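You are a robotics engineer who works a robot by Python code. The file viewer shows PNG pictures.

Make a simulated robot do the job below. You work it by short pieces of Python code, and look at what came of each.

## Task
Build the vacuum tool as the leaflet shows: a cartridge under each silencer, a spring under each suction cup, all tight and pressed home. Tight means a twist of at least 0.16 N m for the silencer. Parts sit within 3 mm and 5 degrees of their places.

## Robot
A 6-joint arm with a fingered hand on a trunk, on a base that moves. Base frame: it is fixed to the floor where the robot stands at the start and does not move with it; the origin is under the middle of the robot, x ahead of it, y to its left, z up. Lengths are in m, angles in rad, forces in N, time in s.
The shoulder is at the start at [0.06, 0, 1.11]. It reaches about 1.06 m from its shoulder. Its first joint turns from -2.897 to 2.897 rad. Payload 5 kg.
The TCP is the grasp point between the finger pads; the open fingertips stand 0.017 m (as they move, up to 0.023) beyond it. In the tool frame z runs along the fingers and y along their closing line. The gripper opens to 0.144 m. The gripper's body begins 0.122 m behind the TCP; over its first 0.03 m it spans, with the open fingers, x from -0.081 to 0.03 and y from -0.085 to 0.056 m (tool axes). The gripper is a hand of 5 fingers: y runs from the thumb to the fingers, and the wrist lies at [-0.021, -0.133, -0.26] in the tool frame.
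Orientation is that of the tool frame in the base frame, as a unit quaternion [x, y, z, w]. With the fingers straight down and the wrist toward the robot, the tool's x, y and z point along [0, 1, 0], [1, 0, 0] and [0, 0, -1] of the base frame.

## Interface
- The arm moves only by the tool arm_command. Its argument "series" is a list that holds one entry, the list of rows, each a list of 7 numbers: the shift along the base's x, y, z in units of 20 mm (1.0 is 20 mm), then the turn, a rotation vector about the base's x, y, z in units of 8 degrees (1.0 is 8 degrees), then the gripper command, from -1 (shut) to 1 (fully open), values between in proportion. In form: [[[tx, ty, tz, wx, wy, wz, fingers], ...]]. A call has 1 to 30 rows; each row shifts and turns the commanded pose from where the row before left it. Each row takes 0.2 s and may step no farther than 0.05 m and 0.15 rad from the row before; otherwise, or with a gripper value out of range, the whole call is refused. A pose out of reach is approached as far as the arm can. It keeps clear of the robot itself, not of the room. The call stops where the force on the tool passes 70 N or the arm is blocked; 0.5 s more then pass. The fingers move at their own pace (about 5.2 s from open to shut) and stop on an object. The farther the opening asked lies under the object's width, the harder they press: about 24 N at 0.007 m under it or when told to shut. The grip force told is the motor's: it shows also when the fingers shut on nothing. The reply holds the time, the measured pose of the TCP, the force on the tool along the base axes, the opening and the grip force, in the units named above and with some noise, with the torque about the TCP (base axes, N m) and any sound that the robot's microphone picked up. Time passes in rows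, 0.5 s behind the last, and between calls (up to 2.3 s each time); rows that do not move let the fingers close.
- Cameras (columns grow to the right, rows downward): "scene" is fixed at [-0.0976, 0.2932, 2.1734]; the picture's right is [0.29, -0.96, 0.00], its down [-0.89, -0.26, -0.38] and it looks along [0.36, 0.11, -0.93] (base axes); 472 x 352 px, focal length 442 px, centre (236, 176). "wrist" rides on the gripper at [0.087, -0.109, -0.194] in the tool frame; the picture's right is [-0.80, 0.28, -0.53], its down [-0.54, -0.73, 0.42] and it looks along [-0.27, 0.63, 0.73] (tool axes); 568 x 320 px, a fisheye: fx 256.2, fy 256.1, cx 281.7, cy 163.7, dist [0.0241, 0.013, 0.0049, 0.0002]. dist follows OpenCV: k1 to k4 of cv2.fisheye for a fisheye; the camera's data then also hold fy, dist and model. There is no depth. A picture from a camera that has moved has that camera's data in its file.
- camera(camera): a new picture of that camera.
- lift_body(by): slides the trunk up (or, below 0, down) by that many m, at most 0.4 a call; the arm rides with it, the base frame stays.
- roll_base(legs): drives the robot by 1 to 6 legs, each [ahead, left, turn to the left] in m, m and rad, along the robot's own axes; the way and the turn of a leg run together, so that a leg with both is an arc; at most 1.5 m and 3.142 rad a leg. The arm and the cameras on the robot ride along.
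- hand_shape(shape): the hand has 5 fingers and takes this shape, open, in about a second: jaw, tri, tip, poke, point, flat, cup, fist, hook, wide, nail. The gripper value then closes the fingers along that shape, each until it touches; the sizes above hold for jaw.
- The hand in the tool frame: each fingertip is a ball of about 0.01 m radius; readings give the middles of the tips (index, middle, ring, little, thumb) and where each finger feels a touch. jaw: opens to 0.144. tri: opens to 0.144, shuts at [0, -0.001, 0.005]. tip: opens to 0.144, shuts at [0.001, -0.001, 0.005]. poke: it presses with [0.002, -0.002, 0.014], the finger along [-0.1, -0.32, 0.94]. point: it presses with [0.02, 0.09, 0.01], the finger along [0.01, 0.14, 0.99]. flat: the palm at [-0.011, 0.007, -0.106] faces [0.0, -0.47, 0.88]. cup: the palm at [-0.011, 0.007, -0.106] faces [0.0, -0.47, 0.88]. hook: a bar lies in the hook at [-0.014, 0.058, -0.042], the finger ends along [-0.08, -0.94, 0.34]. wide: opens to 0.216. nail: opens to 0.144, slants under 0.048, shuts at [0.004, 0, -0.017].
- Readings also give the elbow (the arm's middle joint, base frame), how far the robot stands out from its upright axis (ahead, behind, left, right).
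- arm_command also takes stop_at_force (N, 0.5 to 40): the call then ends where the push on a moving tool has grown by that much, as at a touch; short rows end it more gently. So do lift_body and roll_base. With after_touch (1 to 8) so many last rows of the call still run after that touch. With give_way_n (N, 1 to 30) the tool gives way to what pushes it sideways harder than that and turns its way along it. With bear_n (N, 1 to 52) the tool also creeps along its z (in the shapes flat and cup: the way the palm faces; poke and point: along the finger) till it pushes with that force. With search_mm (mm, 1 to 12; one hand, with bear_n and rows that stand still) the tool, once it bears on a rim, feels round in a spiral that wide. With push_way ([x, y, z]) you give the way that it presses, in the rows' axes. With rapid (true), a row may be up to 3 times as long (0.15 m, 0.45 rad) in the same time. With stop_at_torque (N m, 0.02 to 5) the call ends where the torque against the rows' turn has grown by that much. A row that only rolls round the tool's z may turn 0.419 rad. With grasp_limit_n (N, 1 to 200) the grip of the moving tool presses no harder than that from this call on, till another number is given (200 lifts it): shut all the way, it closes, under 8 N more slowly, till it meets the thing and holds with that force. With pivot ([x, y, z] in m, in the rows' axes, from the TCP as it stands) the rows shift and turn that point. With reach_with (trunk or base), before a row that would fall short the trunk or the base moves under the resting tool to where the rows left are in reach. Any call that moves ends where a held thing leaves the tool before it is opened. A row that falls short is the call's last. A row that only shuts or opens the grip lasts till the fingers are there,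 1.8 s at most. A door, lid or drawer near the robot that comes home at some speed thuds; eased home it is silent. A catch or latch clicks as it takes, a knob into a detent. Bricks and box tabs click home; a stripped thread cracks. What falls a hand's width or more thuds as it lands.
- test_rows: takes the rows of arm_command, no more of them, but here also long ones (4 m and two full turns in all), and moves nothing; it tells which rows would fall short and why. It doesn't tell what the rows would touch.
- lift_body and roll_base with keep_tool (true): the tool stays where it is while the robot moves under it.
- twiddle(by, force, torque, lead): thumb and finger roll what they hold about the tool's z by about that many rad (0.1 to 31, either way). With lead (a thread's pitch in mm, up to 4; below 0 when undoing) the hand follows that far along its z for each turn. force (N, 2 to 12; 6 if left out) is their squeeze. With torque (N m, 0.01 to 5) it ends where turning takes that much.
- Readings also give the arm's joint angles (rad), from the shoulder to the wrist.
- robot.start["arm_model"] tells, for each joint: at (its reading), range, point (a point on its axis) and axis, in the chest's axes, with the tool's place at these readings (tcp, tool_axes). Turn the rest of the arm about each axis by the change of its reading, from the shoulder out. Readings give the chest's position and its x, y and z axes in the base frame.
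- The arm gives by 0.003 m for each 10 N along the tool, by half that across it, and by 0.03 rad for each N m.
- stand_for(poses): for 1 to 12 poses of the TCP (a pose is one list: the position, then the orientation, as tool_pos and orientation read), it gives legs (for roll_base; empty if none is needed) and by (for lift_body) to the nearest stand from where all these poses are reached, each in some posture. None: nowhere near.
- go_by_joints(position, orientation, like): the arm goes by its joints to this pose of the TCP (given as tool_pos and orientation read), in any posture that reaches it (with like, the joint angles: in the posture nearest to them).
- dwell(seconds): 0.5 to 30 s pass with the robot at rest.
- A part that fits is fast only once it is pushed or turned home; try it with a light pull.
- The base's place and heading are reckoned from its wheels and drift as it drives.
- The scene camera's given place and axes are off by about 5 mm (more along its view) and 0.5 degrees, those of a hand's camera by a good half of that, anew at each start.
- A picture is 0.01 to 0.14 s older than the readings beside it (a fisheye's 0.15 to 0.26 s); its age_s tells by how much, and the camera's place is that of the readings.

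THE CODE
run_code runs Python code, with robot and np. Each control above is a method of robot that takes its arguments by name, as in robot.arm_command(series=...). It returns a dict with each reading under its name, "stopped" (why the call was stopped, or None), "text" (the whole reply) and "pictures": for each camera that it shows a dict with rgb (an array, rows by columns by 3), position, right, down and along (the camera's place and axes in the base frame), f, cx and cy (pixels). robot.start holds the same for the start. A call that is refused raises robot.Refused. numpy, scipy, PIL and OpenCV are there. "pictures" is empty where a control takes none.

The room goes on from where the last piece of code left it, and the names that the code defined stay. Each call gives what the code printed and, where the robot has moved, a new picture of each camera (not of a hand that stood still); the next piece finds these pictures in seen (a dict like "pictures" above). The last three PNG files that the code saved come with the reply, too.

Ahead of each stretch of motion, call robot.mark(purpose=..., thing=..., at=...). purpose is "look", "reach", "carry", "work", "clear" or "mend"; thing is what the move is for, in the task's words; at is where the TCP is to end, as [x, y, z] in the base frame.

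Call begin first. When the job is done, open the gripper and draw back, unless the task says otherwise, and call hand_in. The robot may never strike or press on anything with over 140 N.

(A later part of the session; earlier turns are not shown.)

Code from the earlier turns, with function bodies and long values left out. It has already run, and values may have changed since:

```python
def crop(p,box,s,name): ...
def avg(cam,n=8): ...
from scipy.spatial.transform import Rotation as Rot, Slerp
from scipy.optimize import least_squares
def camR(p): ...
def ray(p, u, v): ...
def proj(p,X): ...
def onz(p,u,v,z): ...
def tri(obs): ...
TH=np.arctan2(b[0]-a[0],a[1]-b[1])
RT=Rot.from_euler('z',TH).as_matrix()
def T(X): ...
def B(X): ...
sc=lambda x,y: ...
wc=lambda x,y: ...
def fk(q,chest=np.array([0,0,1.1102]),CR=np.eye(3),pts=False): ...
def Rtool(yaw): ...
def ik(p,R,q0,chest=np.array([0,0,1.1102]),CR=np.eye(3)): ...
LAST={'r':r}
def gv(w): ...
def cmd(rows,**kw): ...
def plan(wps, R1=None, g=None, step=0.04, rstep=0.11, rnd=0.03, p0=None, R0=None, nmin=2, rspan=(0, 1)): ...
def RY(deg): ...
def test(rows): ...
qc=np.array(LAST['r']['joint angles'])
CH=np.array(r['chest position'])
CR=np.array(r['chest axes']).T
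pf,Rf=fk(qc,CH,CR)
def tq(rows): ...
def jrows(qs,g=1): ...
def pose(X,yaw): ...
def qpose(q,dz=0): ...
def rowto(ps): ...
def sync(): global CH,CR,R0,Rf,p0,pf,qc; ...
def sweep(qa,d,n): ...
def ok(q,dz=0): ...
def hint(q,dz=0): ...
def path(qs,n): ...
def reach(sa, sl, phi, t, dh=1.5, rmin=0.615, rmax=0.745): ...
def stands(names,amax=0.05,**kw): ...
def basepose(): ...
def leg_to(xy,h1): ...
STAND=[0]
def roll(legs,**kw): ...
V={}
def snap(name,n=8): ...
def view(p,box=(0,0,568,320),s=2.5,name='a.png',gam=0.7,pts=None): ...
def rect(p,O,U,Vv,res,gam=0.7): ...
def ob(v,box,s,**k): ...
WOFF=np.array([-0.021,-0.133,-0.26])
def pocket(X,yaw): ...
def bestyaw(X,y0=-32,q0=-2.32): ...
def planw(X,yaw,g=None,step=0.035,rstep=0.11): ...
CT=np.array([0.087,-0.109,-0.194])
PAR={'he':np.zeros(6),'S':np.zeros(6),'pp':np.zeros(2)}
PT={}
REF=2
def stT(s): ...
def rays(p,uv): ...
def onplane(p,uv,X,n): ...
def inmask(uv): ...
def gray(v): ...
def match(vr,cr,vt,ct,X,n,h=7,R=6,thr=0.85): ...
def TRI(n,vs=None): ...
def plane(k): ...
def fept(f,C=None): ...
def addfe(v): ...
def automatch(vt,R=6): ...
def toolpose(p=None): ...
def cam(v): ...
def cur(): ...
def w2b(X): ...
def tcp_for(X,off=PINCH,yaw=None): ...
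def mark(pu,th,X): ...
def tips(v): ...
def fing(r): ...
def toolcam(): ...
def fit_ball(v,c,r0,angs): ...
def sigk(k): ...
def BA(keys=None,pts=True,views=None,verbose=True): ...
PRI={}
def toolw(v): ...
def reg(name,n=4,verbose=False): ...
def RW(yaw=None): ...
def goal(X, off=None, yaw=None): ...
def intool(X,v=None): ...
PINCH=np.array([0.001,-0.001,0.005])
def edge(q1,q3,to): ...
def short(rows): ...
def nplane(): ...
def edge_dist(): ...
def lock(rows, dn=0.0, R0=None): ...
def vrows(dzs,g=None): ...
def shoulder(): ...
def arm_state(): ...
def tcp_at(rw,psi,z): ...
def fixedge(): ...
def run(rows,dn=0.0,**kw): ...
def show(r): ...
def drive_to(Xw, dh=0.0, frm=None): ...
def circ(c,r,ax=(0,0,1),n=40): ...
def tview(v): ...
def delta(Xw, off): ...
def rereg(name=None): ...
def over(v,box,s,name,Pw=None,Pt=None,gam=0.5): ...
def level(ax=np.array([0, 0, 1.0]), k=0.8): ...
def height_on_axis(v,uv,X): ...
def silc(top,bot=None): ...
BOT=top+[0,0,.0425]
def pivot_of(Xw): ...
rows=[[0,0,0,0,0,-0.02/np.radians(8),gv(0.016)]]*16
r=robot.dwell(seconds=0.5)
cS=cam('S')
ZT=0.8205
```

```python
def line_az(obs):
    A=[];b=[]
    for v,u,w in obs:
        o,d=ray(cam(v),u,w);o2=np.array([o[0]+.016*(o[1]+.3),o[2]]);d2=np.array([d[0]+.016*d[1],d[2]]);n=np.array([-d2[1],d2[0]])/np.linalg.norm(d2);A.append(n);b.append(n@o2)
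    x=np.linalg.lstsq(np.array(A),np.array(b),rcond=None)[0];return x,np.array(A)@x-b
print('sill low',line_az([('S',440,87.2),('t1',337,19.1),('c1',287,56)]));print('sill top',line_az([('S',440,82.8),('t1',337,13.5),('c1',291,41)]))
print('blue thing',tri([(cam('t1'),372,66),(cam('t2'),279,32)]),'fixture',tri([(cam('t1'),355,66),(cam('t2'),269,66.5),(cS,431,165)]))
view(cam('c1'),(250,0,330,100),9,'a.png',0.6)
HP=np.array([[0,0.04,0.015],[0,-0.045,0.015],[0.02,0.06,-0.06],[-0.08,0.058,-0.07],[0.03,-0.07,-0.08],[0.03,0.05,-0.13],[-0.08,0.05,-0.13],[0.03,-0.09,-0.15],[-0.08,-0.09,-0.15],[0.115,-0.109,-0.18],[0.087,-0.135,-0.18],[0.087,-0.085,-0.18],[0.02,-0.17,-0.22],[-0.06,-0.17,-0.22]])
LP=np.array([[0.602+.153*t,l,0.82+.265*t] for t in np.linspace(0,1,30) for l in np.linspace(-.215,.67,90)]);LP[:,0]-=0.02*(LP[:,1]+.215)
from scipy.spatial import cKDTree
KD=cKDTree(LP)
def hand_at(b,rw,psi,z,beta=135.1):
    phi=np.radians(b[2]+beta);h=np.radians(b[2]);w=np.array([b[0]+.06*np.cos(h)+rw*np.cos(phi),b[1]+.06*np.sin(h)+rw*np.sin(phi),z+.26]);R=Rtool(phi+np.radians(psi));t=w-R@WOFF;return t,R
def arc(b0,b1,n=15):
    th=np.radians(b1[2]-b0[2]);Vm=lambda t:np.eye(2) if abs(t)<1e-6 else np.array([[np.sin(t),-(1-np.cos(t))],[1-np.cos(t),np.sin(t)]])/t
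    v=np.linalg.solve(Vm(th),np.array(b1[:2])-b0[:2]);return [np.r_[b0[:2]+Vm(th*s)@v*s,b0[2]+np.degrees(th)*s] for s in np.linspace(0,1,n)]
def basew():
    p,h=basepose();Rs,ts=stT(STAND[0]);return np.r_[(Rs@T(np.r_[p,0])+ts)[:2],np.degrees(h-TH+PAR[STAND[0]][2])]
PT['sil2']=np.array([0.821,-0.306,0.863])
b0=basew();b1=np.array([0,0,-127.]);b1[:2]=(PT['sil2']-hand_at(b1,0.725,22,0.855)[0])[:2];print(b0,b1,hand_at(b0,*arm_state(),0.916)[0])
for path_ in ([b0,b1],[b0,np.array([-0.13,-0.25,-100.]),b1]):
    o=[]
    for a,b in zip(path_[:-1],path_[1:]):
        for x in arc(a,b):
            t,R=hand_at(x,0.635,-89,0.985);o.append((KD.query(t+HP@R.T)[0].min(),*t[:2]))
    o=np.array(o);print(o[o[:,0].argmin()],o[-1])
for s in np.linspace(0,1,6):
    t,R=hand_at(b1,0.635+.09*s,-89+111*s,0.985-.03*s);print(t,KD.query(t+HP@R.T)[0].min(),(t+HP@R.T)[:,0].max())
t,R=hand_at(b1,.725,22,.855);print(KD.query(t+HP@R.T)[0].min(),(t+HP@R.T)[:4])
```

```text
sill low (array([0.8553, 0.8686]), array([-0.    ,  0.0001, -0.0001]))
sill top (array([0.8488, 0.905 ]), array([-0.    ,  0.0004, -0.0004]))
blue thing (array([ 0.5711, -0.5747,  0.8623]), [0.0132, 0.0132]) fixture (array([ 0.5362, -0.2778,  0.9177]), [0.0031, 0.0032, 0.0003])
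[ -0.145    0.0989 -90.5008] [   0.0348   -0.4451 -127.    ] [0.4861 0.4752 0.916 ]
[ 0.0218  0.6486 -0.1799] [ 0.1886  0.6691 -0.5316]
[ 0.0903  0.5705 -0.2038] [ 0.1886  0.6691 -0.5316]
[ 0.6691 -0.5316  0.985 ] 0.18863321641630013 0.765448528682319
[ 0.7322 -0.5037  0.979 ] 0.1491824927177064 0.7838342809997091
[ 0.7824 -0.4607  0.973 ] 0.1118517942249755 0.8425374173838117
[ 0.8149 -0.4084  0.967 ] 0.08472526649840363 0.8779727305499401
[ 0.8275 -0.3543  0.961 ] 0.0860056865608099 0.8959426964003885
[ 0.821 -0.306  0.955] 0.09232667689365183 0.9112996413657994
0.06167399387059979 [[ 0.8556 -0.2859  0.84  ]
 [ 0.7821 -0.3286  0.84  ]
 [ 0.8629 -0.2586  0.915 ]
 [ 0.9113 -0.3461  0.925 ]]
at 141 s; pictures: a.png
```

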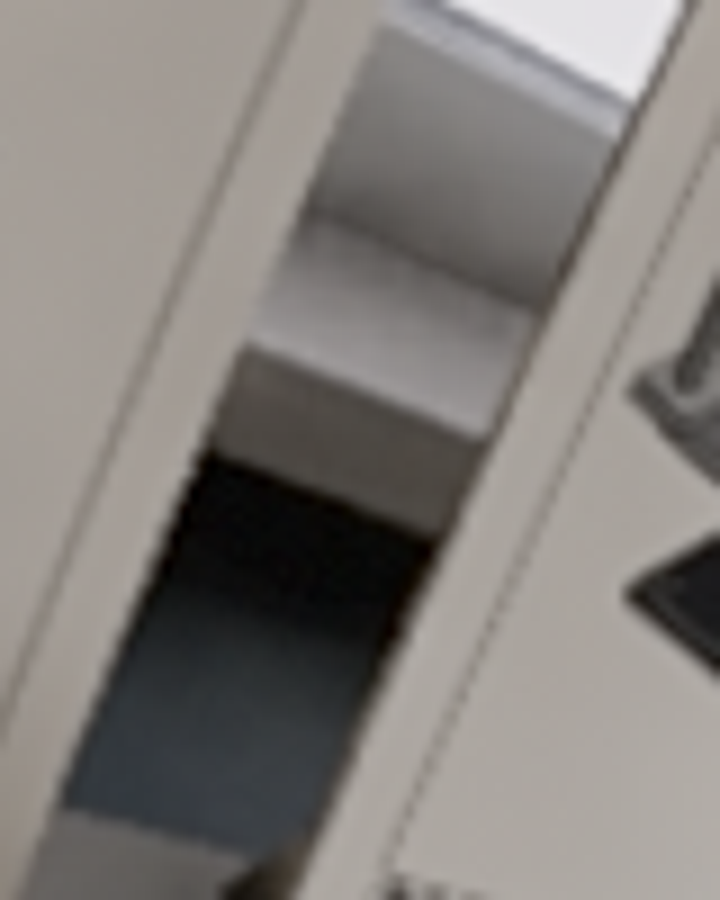

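```python
print('sill low',line_az([('S',440,87.2),('t1',337,19.1),('c1',250+320/9,493/9)]));print('sill top',line_az([('S',440,82.8),('t1',337,13.5),('c1',250+365/9,392/9)]));print('frame',line_az([('S',440,68.3),('c1',297.8,28.9)]))
print('blue',onz(cam('t2'),279,32,ZT),onz(cam('t2'),270,30,ZT),onz(cam('t2'),285,41,ZT))
print('fixture top',[onz(cam('t2'),*u,0.918) for u in [(269,66.5),(304,93),(288.5,40)]])
print('middle finger low',onplane(toolcam(),np.array([[307.2,211]]),np.array([-0.013,0,0]),np.array([1,0,0])))
view(cam('t1'),(320,0,450,110),9,'a.png',0.6,pts=np.array([onz(cam('t2'),279,32,ZT)+[0,0,z] for z in np.arange(0,.3,.05)]))
def Rlean(yaw,th): return Rtool(yaw)@Rot.from_euler('y',-th,degrees=True).as_matrix()
R=Rlean(np.radians(80),30);t=PT['sil2']-[0,0,.012]-R@PINCH
print(t,'wrist',t+R@WOFF,'cam',t+R@CT);print(t+np.array([[-0.025,.02,-.03],[-.05,.02,-.035],[-.075,.02,-.045],[-.082,.058,-.09],[-.01,.045,0]])@R.T)
sync();q=qc.copy();n=nplane();u=np.array([n[1],-n[0],0]);ph=np.arctan2(u[1],u[0]);w0=pf+Rf@WOFF;r0=arm_state()[0]
for rw,ps,th,z in [(.64,-89,0,.985),(.64,-60,0,.98),(.65,-30,5,.97),(.65,-10,10,.96),(.65,10,15,.95),(.66,30,20,.94),(.67,50,25,.93),(.68,70,30,.92),(.73,70,30,.855),(.65,70,30,.855),(.69,50,15,.855),(.73,35,0,.855)]:
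    R=Rlean(ph+np.radians(ps),th);X=w0+u*(rw-r0)-R@WOFF;X[2]=z;q,e=ik(X,R,q,CH,CR);print(ps,th,q.round(2),round(e,4),round((X-w0)@n,3),round((X-w0)@u+r0,3))
```

```text
sill low (array([0.8544, 0.87  ]), array([-0.    ,  0.0007, -0.0006]))
sill top (array([0.8523, 0.9003]), array([ 0.0001, -0.0018,  0.0017]))
frame (array([0.9101, 0.9023]), array([0., 0.]))
blue [ 0.5828 -0.6377  0.8205] [ 0.61   -0.6079  0.8205] [ 0.5465 -0.6101  0.8205]
fixture top [array([ 0.5379, -0.2723,  0.918 ]), array([ 0.4411, -0.2743,  0.918 ]), array([ 0.5401, -0.4337,  0.918 ])]
middle finger low [[-0.013   0.0071 -0.0237]]
[ 0.8196 -0.3047  0.8558] wrist [ 0.6864 -0.4163  1.0915] cam [ 0.6309 -0.3821  0.9803]
[[ 0.8296 -0.2862  0.8943]
 [ 0.8484 -0.2895  0.9111]
 [ 0.8648 -0.2924  0.9323]
 [ 0.8553 -0.2521  0.9748]
 [ 0.8359 -0.2619  0.8608]]
-89 0 [-2.36  0.71  0.    1.39 -1.1   1.36  1.52] 0.0 -0.133 0.663
-60 0 [-2.36  0.72  0.    1.39 -1.04  0.99  1.27] 0.0 -0.105 0.725
-30 5 [-2.36  0.76  0.    1.35 -0.87  0.7   0.81] 0.0 -0.068 0.764
-10 10 [-2.36  0.77  0.    1.35 -0.72  0.53  0.44] 0.0 -0.047 0.777
10 15 [-2.36  0.79  0.    1.36 -0.42  0.38 -0.08] 0.0 -0.023 0.789
30 20 [-2.36  0.84  0.    1.31  0.14  0.32 -0.91] 0.0 0.007 0.81
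50 25 [-2.36  0.89  0.    1.26  0.66  0.41 -1.76] 0.0 0.043 0.825
70 30 [-2.36  0.95  0.    1.2   0.88  0.6  -2.35] 0.0 0.087 0.831
70 30 [-2.36  1.23  0.    0.84  0.76  0.65 -2.24] 0.0 0.087 0.881
70 30 [-2.36  0.98  0.    1.33  1.17  0.53 -2.64] 0.0 0.087 0.801
50 15 [-2.36  1.05  0.    1.13  0.66  0.54 -1.73] 0.0 0.072 0.812
35 0 [-2.36  1.19  0.    0.86  0.43  0.73 -1.22] 0.0 0.093 0.827
at 141 s; pictures: a.png
```

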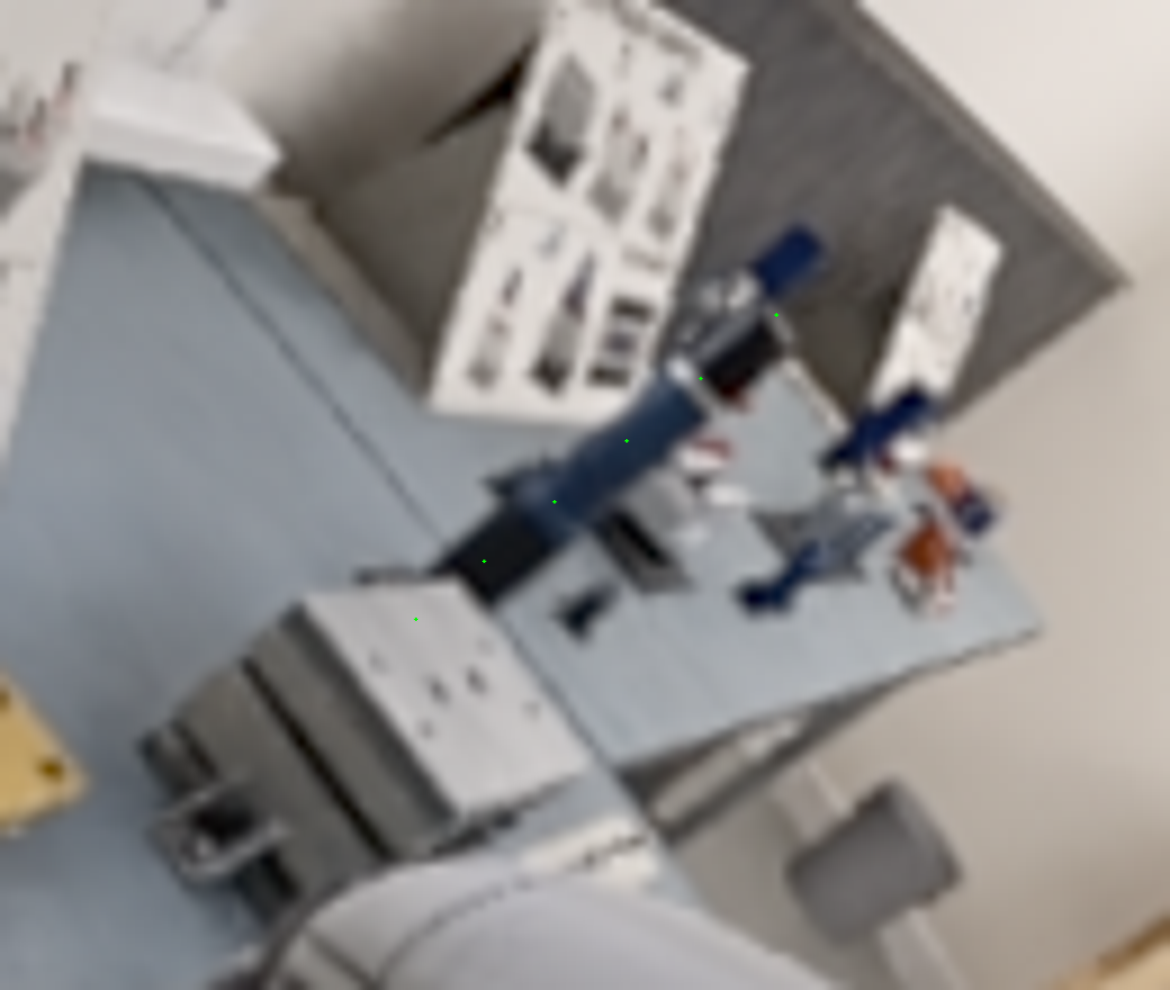

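```python
PRESS=np.vstack([circ([0.583,-0.638,z],0.04,n=12) for z in np.arange(.82,1.16,.02)])
SILL=np.array([[a,l,z] for l in np.arange(-.7,0,.01) for a,z in [(.852,.87),(.852,.885),(.852,.902),(.87,.902),(.89,.902)]+[(.91,z) for z in np.arange(.9,1.3,.02)]])
FIX=np.array([[a,l,.918] for a in np.linspace(.44,.54,8) for l in np.linspace(-.435,-.272,12)])
KDS=[cKDTree(x) for x in (LP,PRESS,SILL,FIX)]
def hand_at(b,rw,psi,z,th=0,beta=135.1):
    phi=np.radians(b[2]+beta);h=np.radians(b[2]);w=np.array([b[0]+.06*np.cos(h)+rw*np.cos(phi),b[1]+.06*np.sin(h)+rw*np.sin(phi),0]);R=Rlean(phi+np.radians(psi),th);t=w-R@WOFF;t[2]=z;return t,R
def clear(t,R): return np.array([k.query(t+HP@R.T)[0].min() for k in KDS])
b1=np.array([0,0,-125.]);t,R=hand_at(b1,0.73,70,0.856,30);b1[:2]=(PT['sil2']-t-R@PINCH)[:2];print(b1)
for mid in ([-0.16,-0.33,-110],[-0.17,-0.38,-112],[-0.15,-0.38,-105]):
    o=[clear(*hand_at(x,.68,-35,.975)) for x in arc(b0,np.array(mid,float))+arc(np.array(mid,float),b1)];print(mid,np.min(o,0))
print(np.min([clear(*hand_at(b1,.68,-35+105*s,.975-.06*s,30*s)) for s in np.linspace(0,1,12)],0),clear(*hand_at(b1,.73,70,.856,30)),clear(*hand_at(b1,.65,70,.856,30)),clear(*hand_at(b1,.70,33,.856,0)))
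def edges():
    o=[]
    for sg in (-1,1):
        d=sg*nplane()*0.012+[0,0,0.04];s=short([list(d/.02)+[0,0,0,0]]);o.append(0.012*(1-float(s[2])/np.linalg.norm(d)) if isinstance(s,tuple) else 0.012)
    return np.array(o)
def swing(rw,psi,z,th=0,th0=0,g=None,dn=0,pre=(),rstep=0.12,step=0.025):
    # wrist stays in the arm's plane; pre: straight-up steps first
    g=LAST['g'] if g is None else g;p,R=cur();n=nplane();u=np.array([n[1],-n[0],0]);r0,ps0=arm_state();p=p+[0,0,sum(pre)];w0=p+R@WOFF
    def at(s):
        Rs=Rot.from_euler('z',(psi-ps0)*s,degrees=True).as_matrix()@R@Rot.from_euler('y',-(th-th0)*s,degrees=True).as_matrix()
        X=w0+u*(rw-r0)*s+n*dn*min(1,4*s)-Rs@WOFF;X[2]=p[2]+(z-p[2])*s;return X,Rs
    N=int(np.ceil(max(np.radians(np.hypot(psi-ps0,th-th0))/rstep,np.linalg.norm(at(1)[0]-p)/step)))+2
    w=np.array([min(1,(i+.7)/2.7,(N-i-.3)/2.7) for i in range(N)]);Q=[at(s) for s in np.r_[0,np.cumsum(w)]/w.sum()]
    return vrows(pre,g)+[list((b[0]-a[0])/.02)+list(Rot.from_matrix(b[1]@a[1].T).as_rotvec()/np.radians(8))+[g] for a,b in zip(Q[:-1],Q[1:])]
E=edges();print(E)
rows=swing(.68,-35,.975,g=gv(0.046),dn=0.002-E[0],pre=(0,.006,.012,.012));s=short(rows);print(s)
if not isinstance(s,tuple):
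    mark('clear','silencer',tcp_at(.68,-35,.975));r=cmd(rows);fing(r);print(r['joint angles'],edges(),arm_state());reg('s11')
```

```text
[   0.0023   -0.4954 -125.    ]
[-0.16, -0.33, -110] [0.0076 0.1171 0.0759 0.0994]
[-0.17, -0.38, -112] [0.0376 0.1171 0.0759 0.0708]
[-0.15, -0.38, -105] [0.0082 0.1171 0.0759 0.0997]
[0.0395 0.1171 0.0443 0.0986] [0.0573 0.1651 0.0327 0.0826] [0.0424 0.1337 0.0868 0.0368] [0.0671 0.1387 0.0287 0.1252]
[0.0031 0.008 ]
every row is in reach
t 145.6 T [0.4711 0.5521 0.9765] yawT 8.5 F_T [ 1.1 -0.6 -0.1] M [0.0, -0.03, 0.0] w 0.046 ff 0.0 stop None
   idx [0.0002, 0.0324, 0.0058] thumb [-0.0006, -0.0337, 0.0026] mid [-0.0118, -0.0045, -0.0662] ring [-0.0348, -0.0096, -0.0796]
[-2.356, 0.834, 0.0, 1.192, -0.815, 0.766, 0.838] [0.0011 0.0086] (np.float64(0.6788855909272284), np.float64(-35.64011753585165))
s11 26 matches; tool [0.4651 0.5566 0.9745] z [ 0.002 -0.002 -1.   ] corr [ 0.0003 -0.0012 -0.0012 -0.0017  0.0006 -0.0024]
at 146 s; pictures: scene, wrist
```

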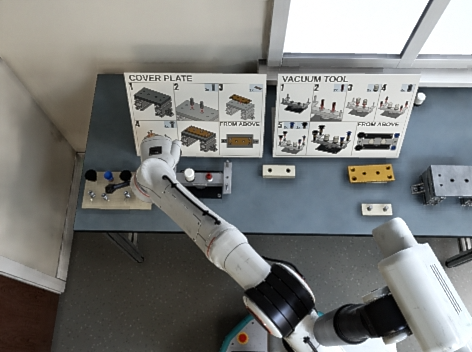

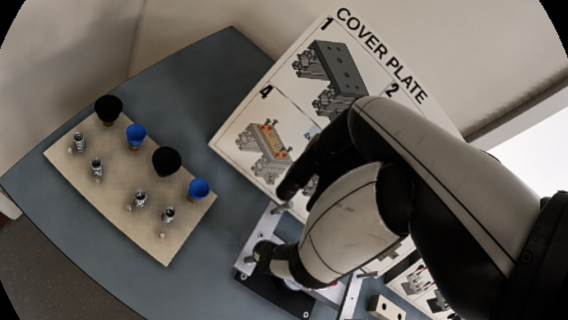

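```python
HP=np.vstack([HP,[[-0.021+dx,-0.133+dy,-0.26+dz] for dx,dy,dz in [(.06,0,0),(-.06,0,0),(0,-.06,0),(0,0,.06)]]])
b1=np.array([0,0,-120.]);t,R=hand_at(b1,0.73,73,0.856,30);b1[:2]=(PT['sil2']-t-R@PINCH)[:2];print(b1)
for mid in ([-0.2,-0.45,-115],[-0.2,-0.5,-118],[-0.18,-0.52,-115],[-0.2,-0.55,-120],[-0.15,-0.55,-118]):
    o=[clear(*hand_at(x,.68,-35.6,.975)) for x in arc(b0,np.array(mid,float),30)+arc(np.array(mid,float),b1)];print(mid,np.min(o,0),np.min([x[0] for x in arc(b0,np.array(mid,float))]))
print(np.min([clear(*hand_at(b1,.68,-35+108*s,.975-.06*s,30*s)) for s in np.linspace(0,1,12)],0),clear(*hand_at(b1,.73,73,.856,30)),clear(*hand_at(b1,.65,73,.856,30)),clear(*hand_at(b1,.70,35,.856,0)))
view(cam('s11'),(35,85,235,275),6.5,'a.png',0.6)
```

```text
[   0.0284   -0.5724 -120.    ]
[-0.2, -0.45, -115] [0.0681 0.1119 0.0602 0.0421] -0.2
[-0.2, -0.5, -118] [0.0563 0.1073 0.0602 0.042 ] -0.2
[-0.18, -0.52, -115] [0.0542 0.11   0.0602 0.0421] -0.18
[-0.2, -0.55, -120] [0.048  0.0513 0.0602 0.0423] -0.19999999999999998
[-0.15, -0.55, -118] [0.0245 0.0895 0.0602 0.0477] -0.15
[0.0567 0.1073 0.0369 0.1027] [0.0576 0.1471 0.0363 0.0937] [0.0622 0.0912 0.0917 0.0381] [0.0718 0.12   0.0262 0.1265]
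at 146 s; pictures: a.png
```

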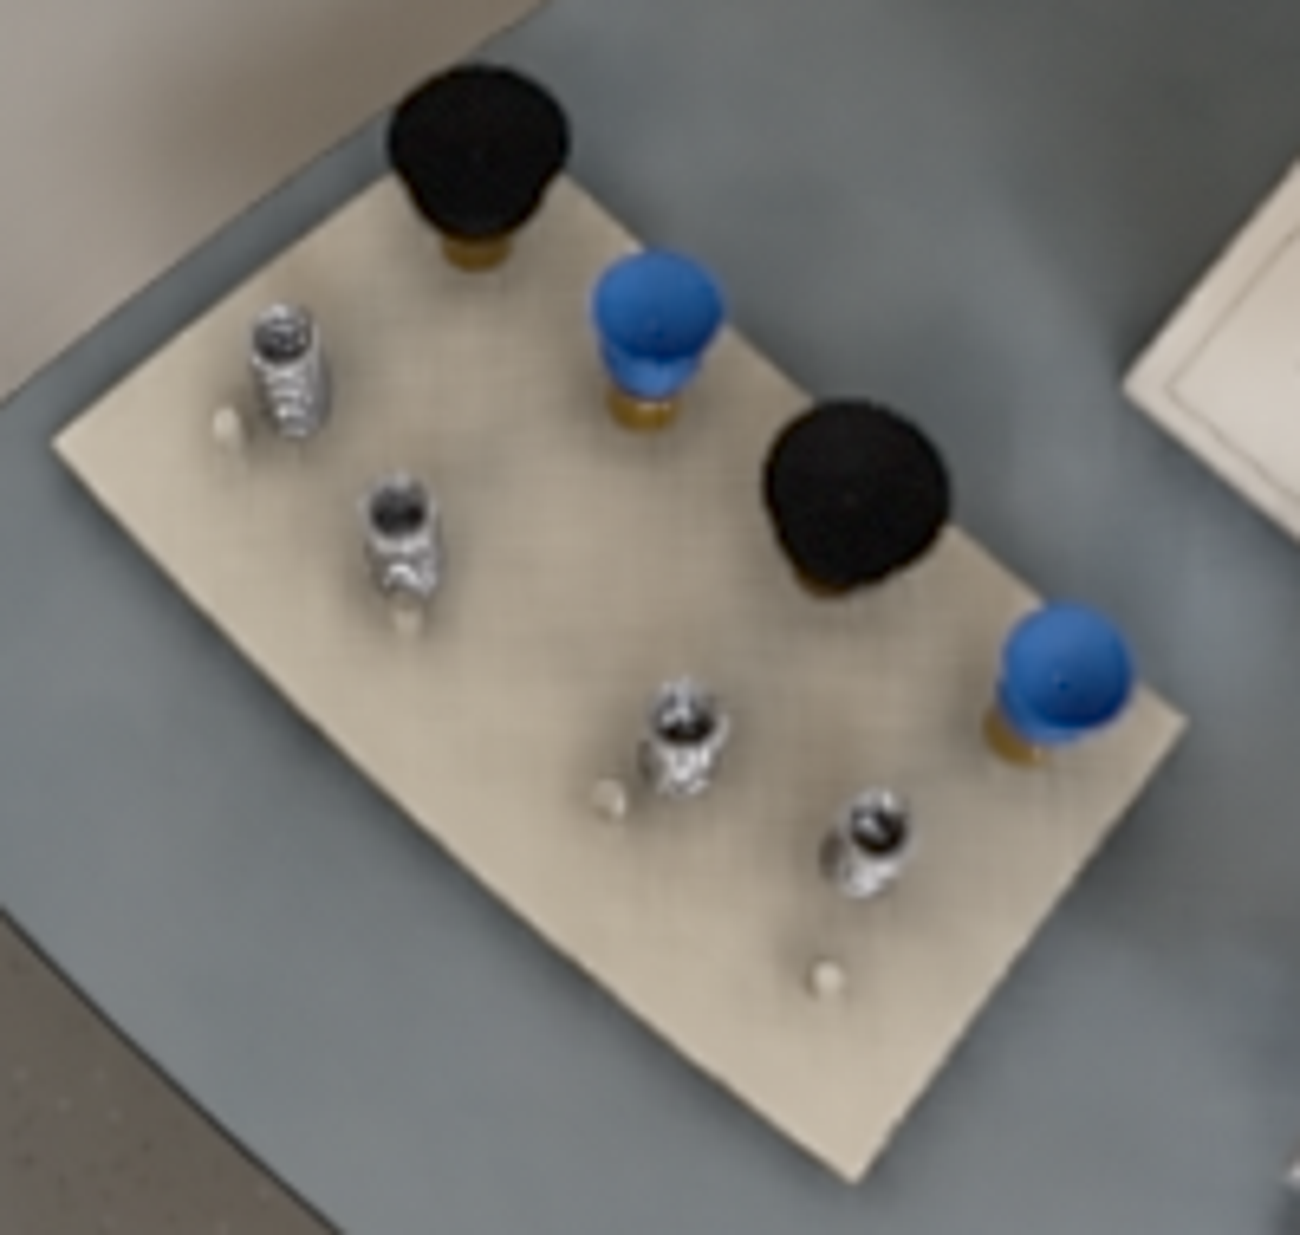

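```python
def drive_base(b): return roll([leg_to(w2b([b[0],b[1],0]),np.radians(b[2])+TH-PAR[STAND[0]][2])])
mark('reach','silencer',w2b(PT['sil2'])-[0,0,.007])
drive_base([-0.2,-0.45,-115]);reg('f1');print(basew())
view(cam('f1'),name='a.png',gam=0.6,pts=np.vstack([PT['sil2'],SILL[::25],SILL[2::25]]))
```

```text
t 148.9 T [ 0.5515 -0.2822  0.9745] yawT -15.5 F_T [-0.7 -0.  -0.2] M [-0.03, 0.05, 0.0] w 0.046 ff 0.0 stop None
base T [-0.1927 -0.4483] -114.25 q [-2.356, 0.836, 0.0, 1.189, -0.812, 0.766, 0.838]
stand 8 [-0.0066  0.0089  0.0045] 5
f1 0 matches; tool [ 0.5469 -0.2715  0.9749] z [ 0.001  0.005 -1.   ] corr [0. 0. 0. 0. 0. 0.]
[  -0.1954   -0.4425 -113.992 ]
at 149 s; pictures: scene, wrist, a.png
```

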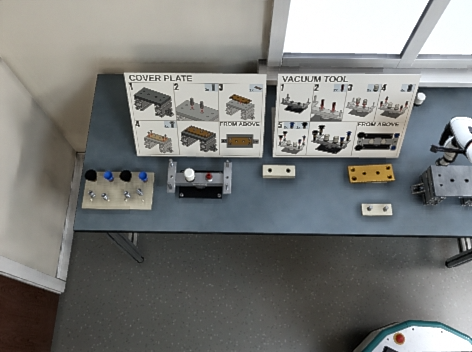

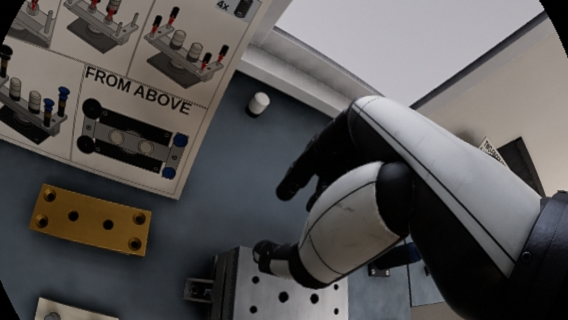

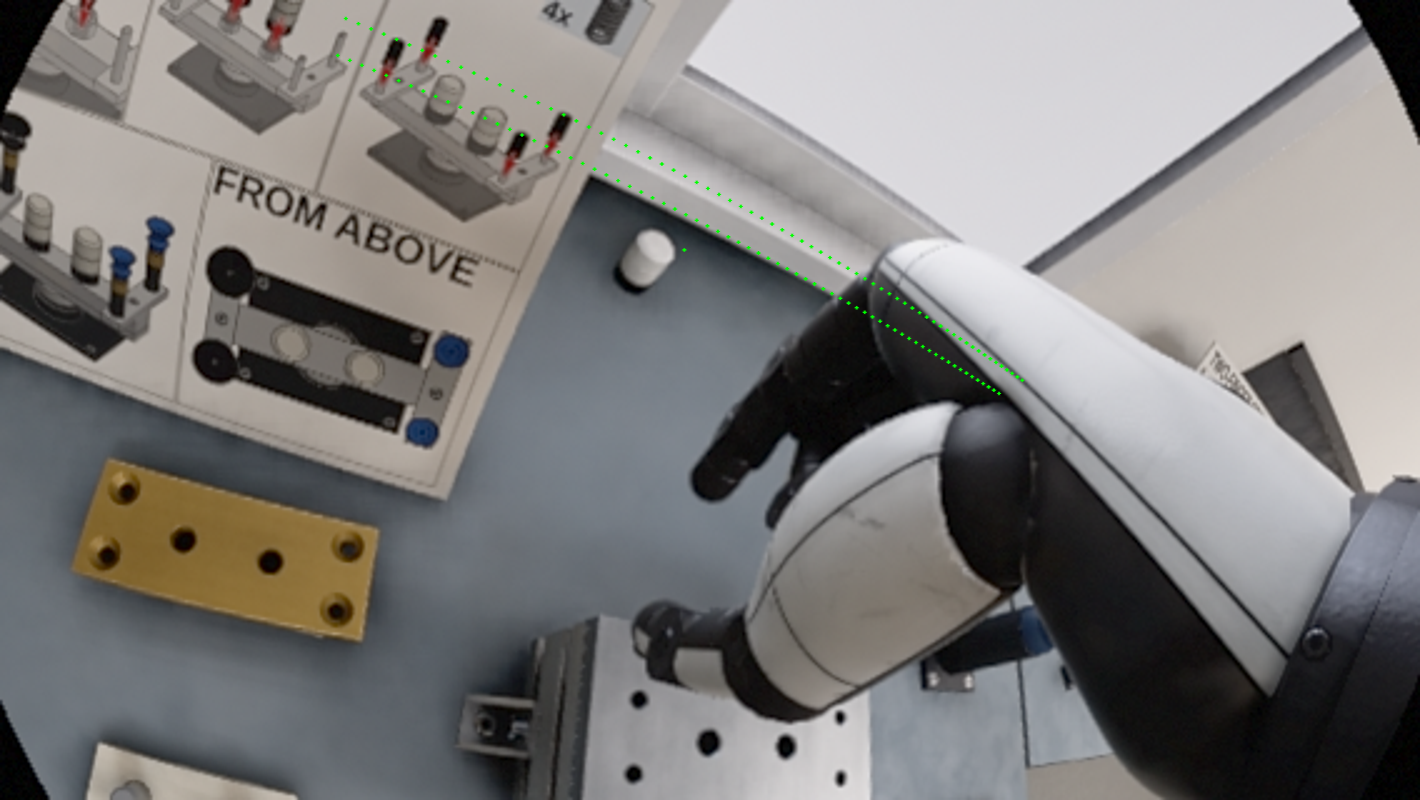

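```python
def register(name,verbose=False):
    s=V[name]['stand'];PAR.pop('v_'+name,None)
    if s!=REF and s not in PAR:
        P0=PAR[max([k for k in PAR if isinstance(k,int)])].copy();best=(-1,None)
        for d in [(0,0),(0,-.012),(0,.012),(.012,0),(-.012,0),(0,-.024),(0,.024),(.012,.012),(-.012,.012),(.012,-.012),(-.012,-.012)]:
            PAR[s]=P0+[d[0],d[1],0];k=automatch(name,R=10)
            if k>best[0]: best=(k,PAR[s].copy())
            if k>40: break
        PAR[s]=best[1];PRI[s]=P0;k0=automatch(name,R=10);BA(keys=[s],pts=False,views=[name],verbose=False)
        k=automatch(name,R=3);BA(keys=[s,'v_'+name],pts=False,views=[name],verbose=verbose);print('stand',s,PAR[s],k0)
    else:
        k=automatch(name,R=5);BA(keys=['v_'+name],pts=False,views=[name],verbose=verbose)
    tp,tR=toolw(name);LAST['v']=name;print(name,k,'matches; tool',tp,'z',tR[:,2].round(3),'corr',PAR['v_'+name]);return tp,tR
def reg(name,n=4,verbose=False):
    snap(name,n);return register(name,verbose)
PAR.pop(8);ob('f1',(0,0),2.5,g3=(183,539),g4=(270.5,562));register('f1',True);print(basew())
addfe('f1')
view(cam('f1'),(220,50,320,130),12,'a.png',0.7,pts=np.vstack([PT['sil2'],circ(PT['sil2']-[0,0,.0425],.0155),circ(PT['sil2']-[0,0,.003],.0155),SILL[::25],SILL[2::25]]))
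```

```text
f1  man 2 rms 0.18[] auto 29 med 0.09
8 [ 0.0054 -0.0075 -0.0011] +- [0.0015 0.0009 0.0023]
v_f1 [ 0.     -0.      0.0005  0.0006 -0.0034 -0.0001]
stand 8 [ 0.0054 -0.0075 -0.0011] 30
f1 29 matches; tool [ 0.5557 -0.2881  0.9756] z [ 0.004  0.006 -1.   ] corr [ 0.     -0.      0.0005  0.0006 -0.0034 -0.0001]
[  -0.1883   -0.4549 -114.3166]
at 149 s; pictures: a.png
```

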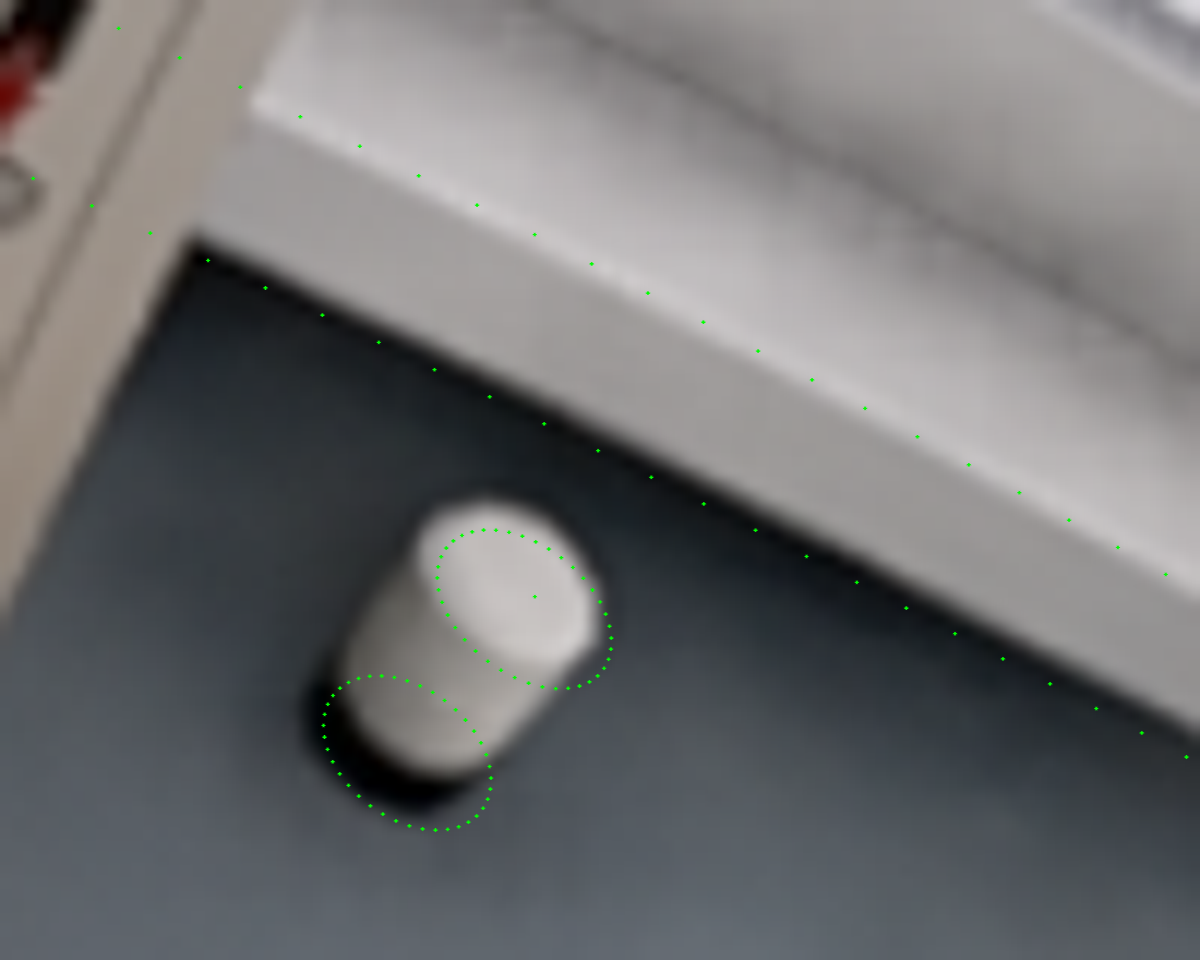

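```python
PT['sil2']=onz(cam('f1'),220+519/12,50+573/12,0.863);print(PT['sil2'])
b1=np.array([0,0,-120.]);t,R=hand_at(b1,0.728,73,0.856,30);b1[:2]=(PT['sil2']-t-R@PINCH)[:2];print(b1,hand_at(basew(),*arm_state(),.975)[0])
print(np.min([clear(*hand_at(x,.68,-35.6,.975)) for x in arc(basew(),b1)],0))
drive_base(b1);snap('f2',4);PAR[9]=PAR[8].copy();PRI[9]=PAR[8].copy();print(automatch('f2',R=12));print(basew())
view(cam('f2'),name='a.png',gam=0.6,pts=np.vstack([circ(PT['sil2']-[0,0,.003],.0155),SILL[::25],SILL[2::25]]))
```

```text
[ 0.8244 -0.3027  0.863 ]
[   0.0338   -0.5686 -120.    ] [ 0.5532 -0.2851  0.975 ]
[0.1082 0.1182 0.0548 0.0421]
t 151.0 T [ 0.7868 -0.4704  0.975 ] yawT -21.1 F_T [ 0.  -0.2  0.5] M [-0.02, 0.01, 0.01] w 0.046 ff 0.1 stop None
base T [ 0.0247 -0.5672] -120.21 q [-2.356, 0.834, 0.0, 1.19, -0.812, 0.766, 0.836]
0
[   0.029    -0.5741 -120.2754]
at 151 s; pictures: scene, wrist, a.png
```

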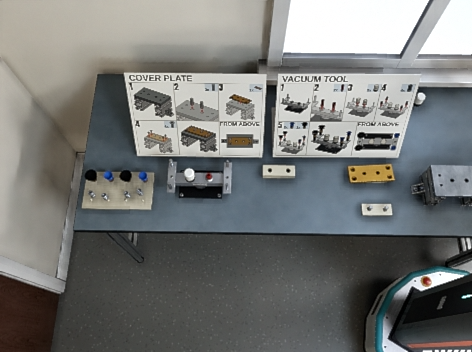

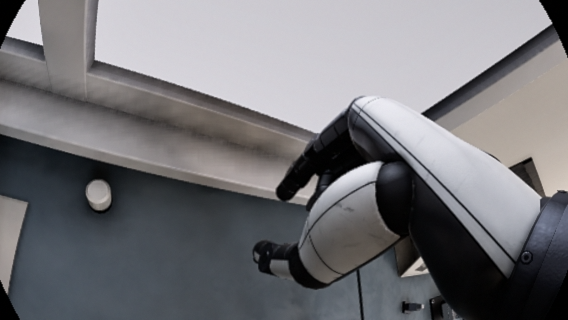

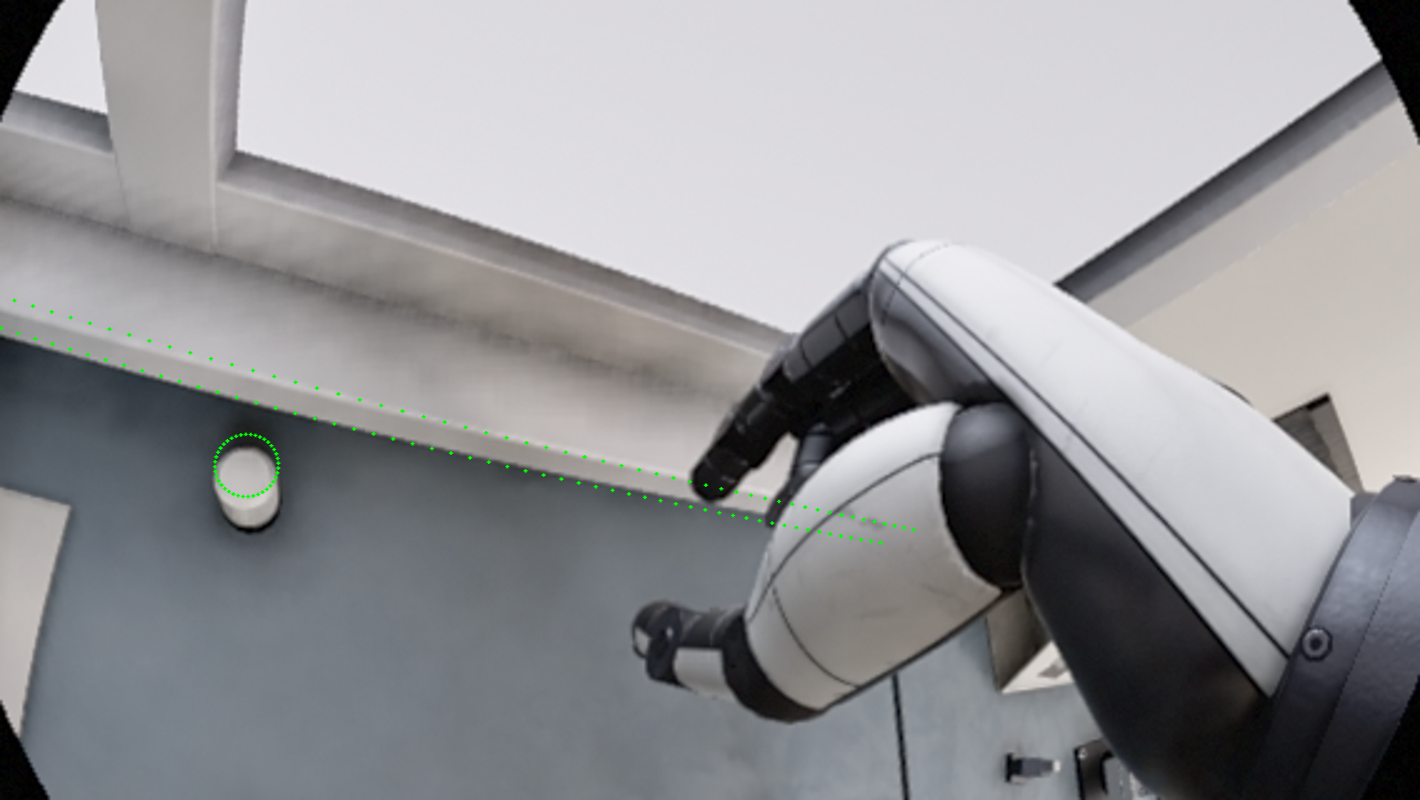

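```python
Xs=onz(cam('f2'),245/2.5,471/2.5,0.863);print(Xs);PAR[9][:2]+=(PT['sil2']-Xs)[:2];PAR['v_f2']=np.zeros(6);LAST['v']='f2'
def end_of(rows):
    tp,tR=toolw(LAST['v']);M=stT(STAND[0])[0]@RT.T;o=[]
    for row in rows: tp=tp+M@np.array(row[:3])*.02;tR=Rot.from_rotvec(M@np.array(row[3:6])*np.radians(8)).as_matrix()@tR;o.append((tp,tR))
    return o
def solve_swing(Xw,off,th,th0,guess,**kw):
    p,R=cur();n=nplane();u=np.array([n[1],-n[0],0]);r0,ps0=arm_state();tp,tR=toolw(LAST['v']);M=stT(STAND[0])[0]@RT.T
    def f(x):
        Rs=Rot.from_euler('z',x[1]-ps0,degrees=True).as_matrix()@R@Rot.from_euler('y',-(th-th0),degrees=True).as_matrix()
        X=p+R@WOFF+u*(x[0]-r0)+n*kw.get('dn',0)-Rs@WOFF;X[2]=x[2];return tp+M@(X-p)+M@Rs@R.T@M.T@tR@off-Xw
    x=least_squares(f,guess,x_scale=[1,300,1]).x;print('rw,psi,z',x,f(x));return swing(*x,th=th,th0=th0,**kw)
GP=PT['sil2']-[0,0,0.0125];E=edges();print(E)
rows=solve_swing(GP+[-0.028,-0.002,0.040],np.array([0.002,-0.001,0.005]),30,0,[.7,70,.9],dn=0.0018-E[0])
print(len(rows),np.min([clear(*x) for x in end_of(rows)],0));s=short(rows);print(s)
if not isinstance(s,tuple):
    r=cmd(rows);fing(r);print(r['joint angles']);snap('f3',4);PAR['v_f3']=np.zeros(6);LAST['v']='f3'
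    def silw(X): return [circ(X-[0,0,.003],.0152),circ(X-[0,0,.0425],.0155)]
    view(cam('f3'),name='a.png',gam=.6,pts=np.vstack([SILL[::25],SILL[2::25]]));over('f3',(200,180,320,290),9,'b.png',silw(PT['sil2']))
```

```text
[ 0.8203 -0.3033  0.863 ]
[0.0019 0.008 ]
rw,psi,z [ 0.7131 78.445   0.8958] [-0. -0.  0.]
20 [0.0437 0.1164 0.0129 0.1059]
every row is in reach
t 155.5 T [ 0.7861 -0.2986  0.8951] yawT 93.4 F_T [-0.6 -0.9  0.1] M [0.02, -0.05, -0.05] w 0.046 ff 0.0 stop None
   idx [0.0002, 0.0324, 0.0058] thumb [-0.0006, -0.0337, 0.0026] mid [-0.0118, -0.0045, -0.0662] ring [-0.0348, -0.0096, -0.0796]
[-2.354, 1.079, 0.0, 1.016, 0.777, 0.77, -2.433]
at 155 s; pictures: scene, wrist, a.png, b.png
```

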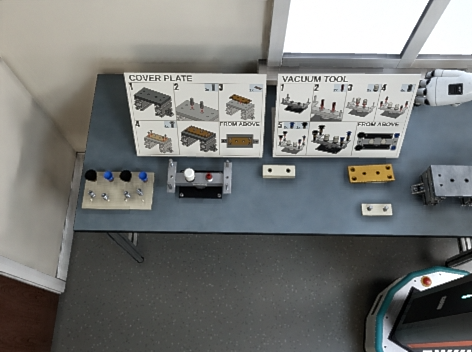

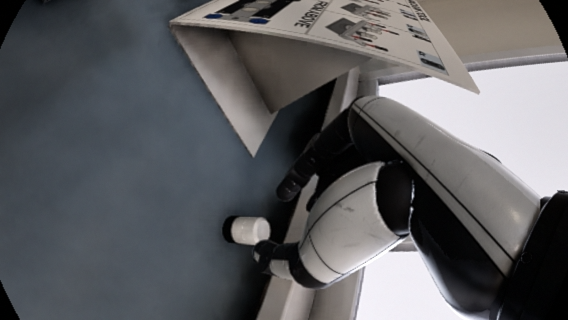

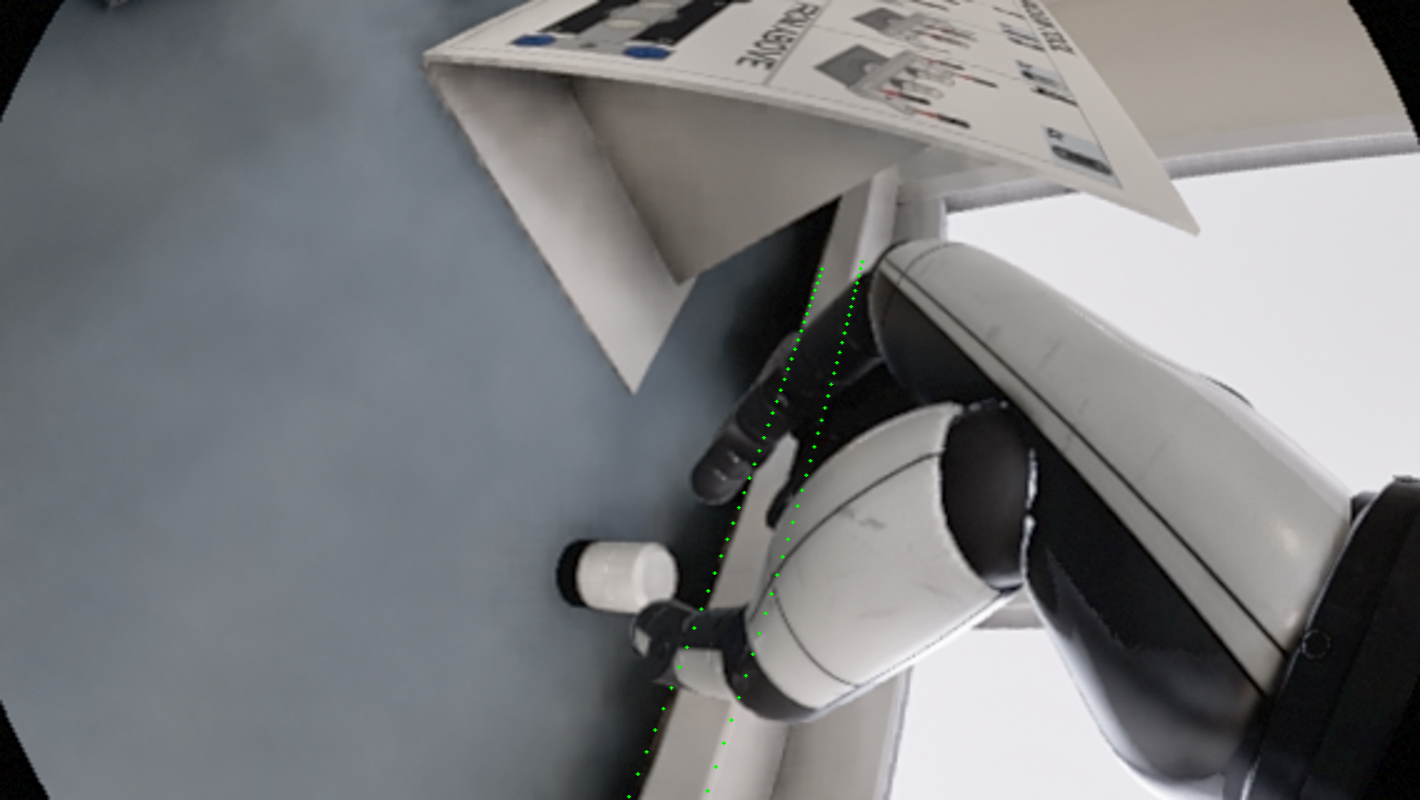

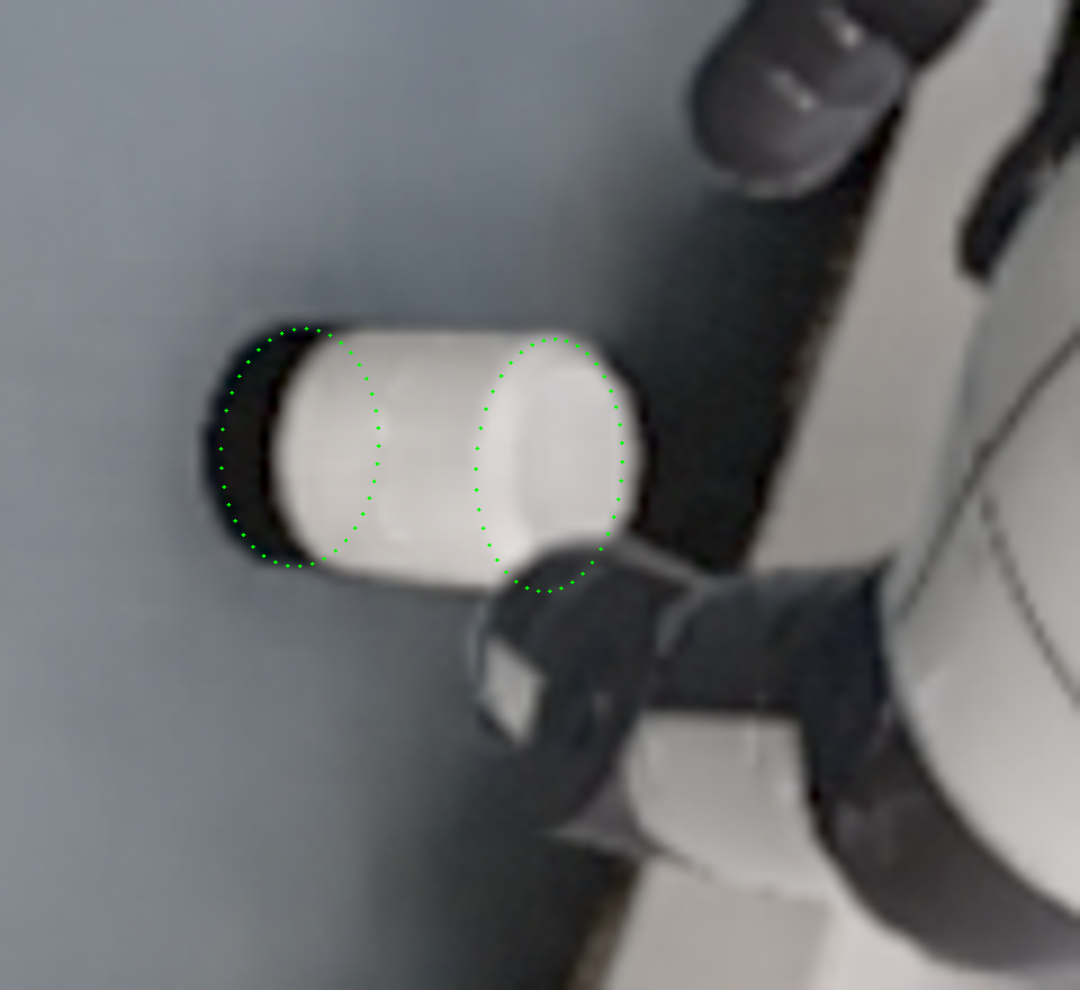

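```python
GO=np.array([0.0015,-0.001,0.005]);E=edges();print(E)
rows=solve_swing(GP+[-0.001,0.0003,0],GO,30,30,[.73,75,.86],dn=0.0018-E[0],step=0.012)
print(np.min([clear(*x) for x in end_of(rows)],0));s=short(rows);print(s)
if not isinstance(s,tuple):
    r=cmd(rows,stop_at_force=6);fing(r);print(r['joint angles']);snap('f4',4);PAR['v_f4']=np.zeros(6);LAST['v']='f4';print(intool(GP))
    over('f4',(210,160,330,270),9,'b.png',silw(PT['sil2']))
```

```text
[0.0019 0.0094]
rw,psi,z [ 0.7369 77.1807  0.8556] [-0. -0.  0.]
[0.0447 0.138  0.0325 0.1021]
every row is in reach
t 158.0 T [ 0.8131 -0.2938  0.8552] yawT 92.0 F_T [0.3 0.2 0.7] M [-0.01, 0.02, 0.0] w 0.046 ff 0.0 stop None
   idx [0.0002, 0.0324, 0.0058] thumb [-0.0006, -0.0337, 0.0026] mid [-0.0118, -0.0045, -0.0662] ring [-0.0348, -0.0096, -0.0796]
[-2.354, 1.25, 0.0, 0.801, 0.716, 0.78, -2.347]
[-0.0001 -0.0003  0.0032]
at 158 s; pictures: scene, wrist, b.png
```

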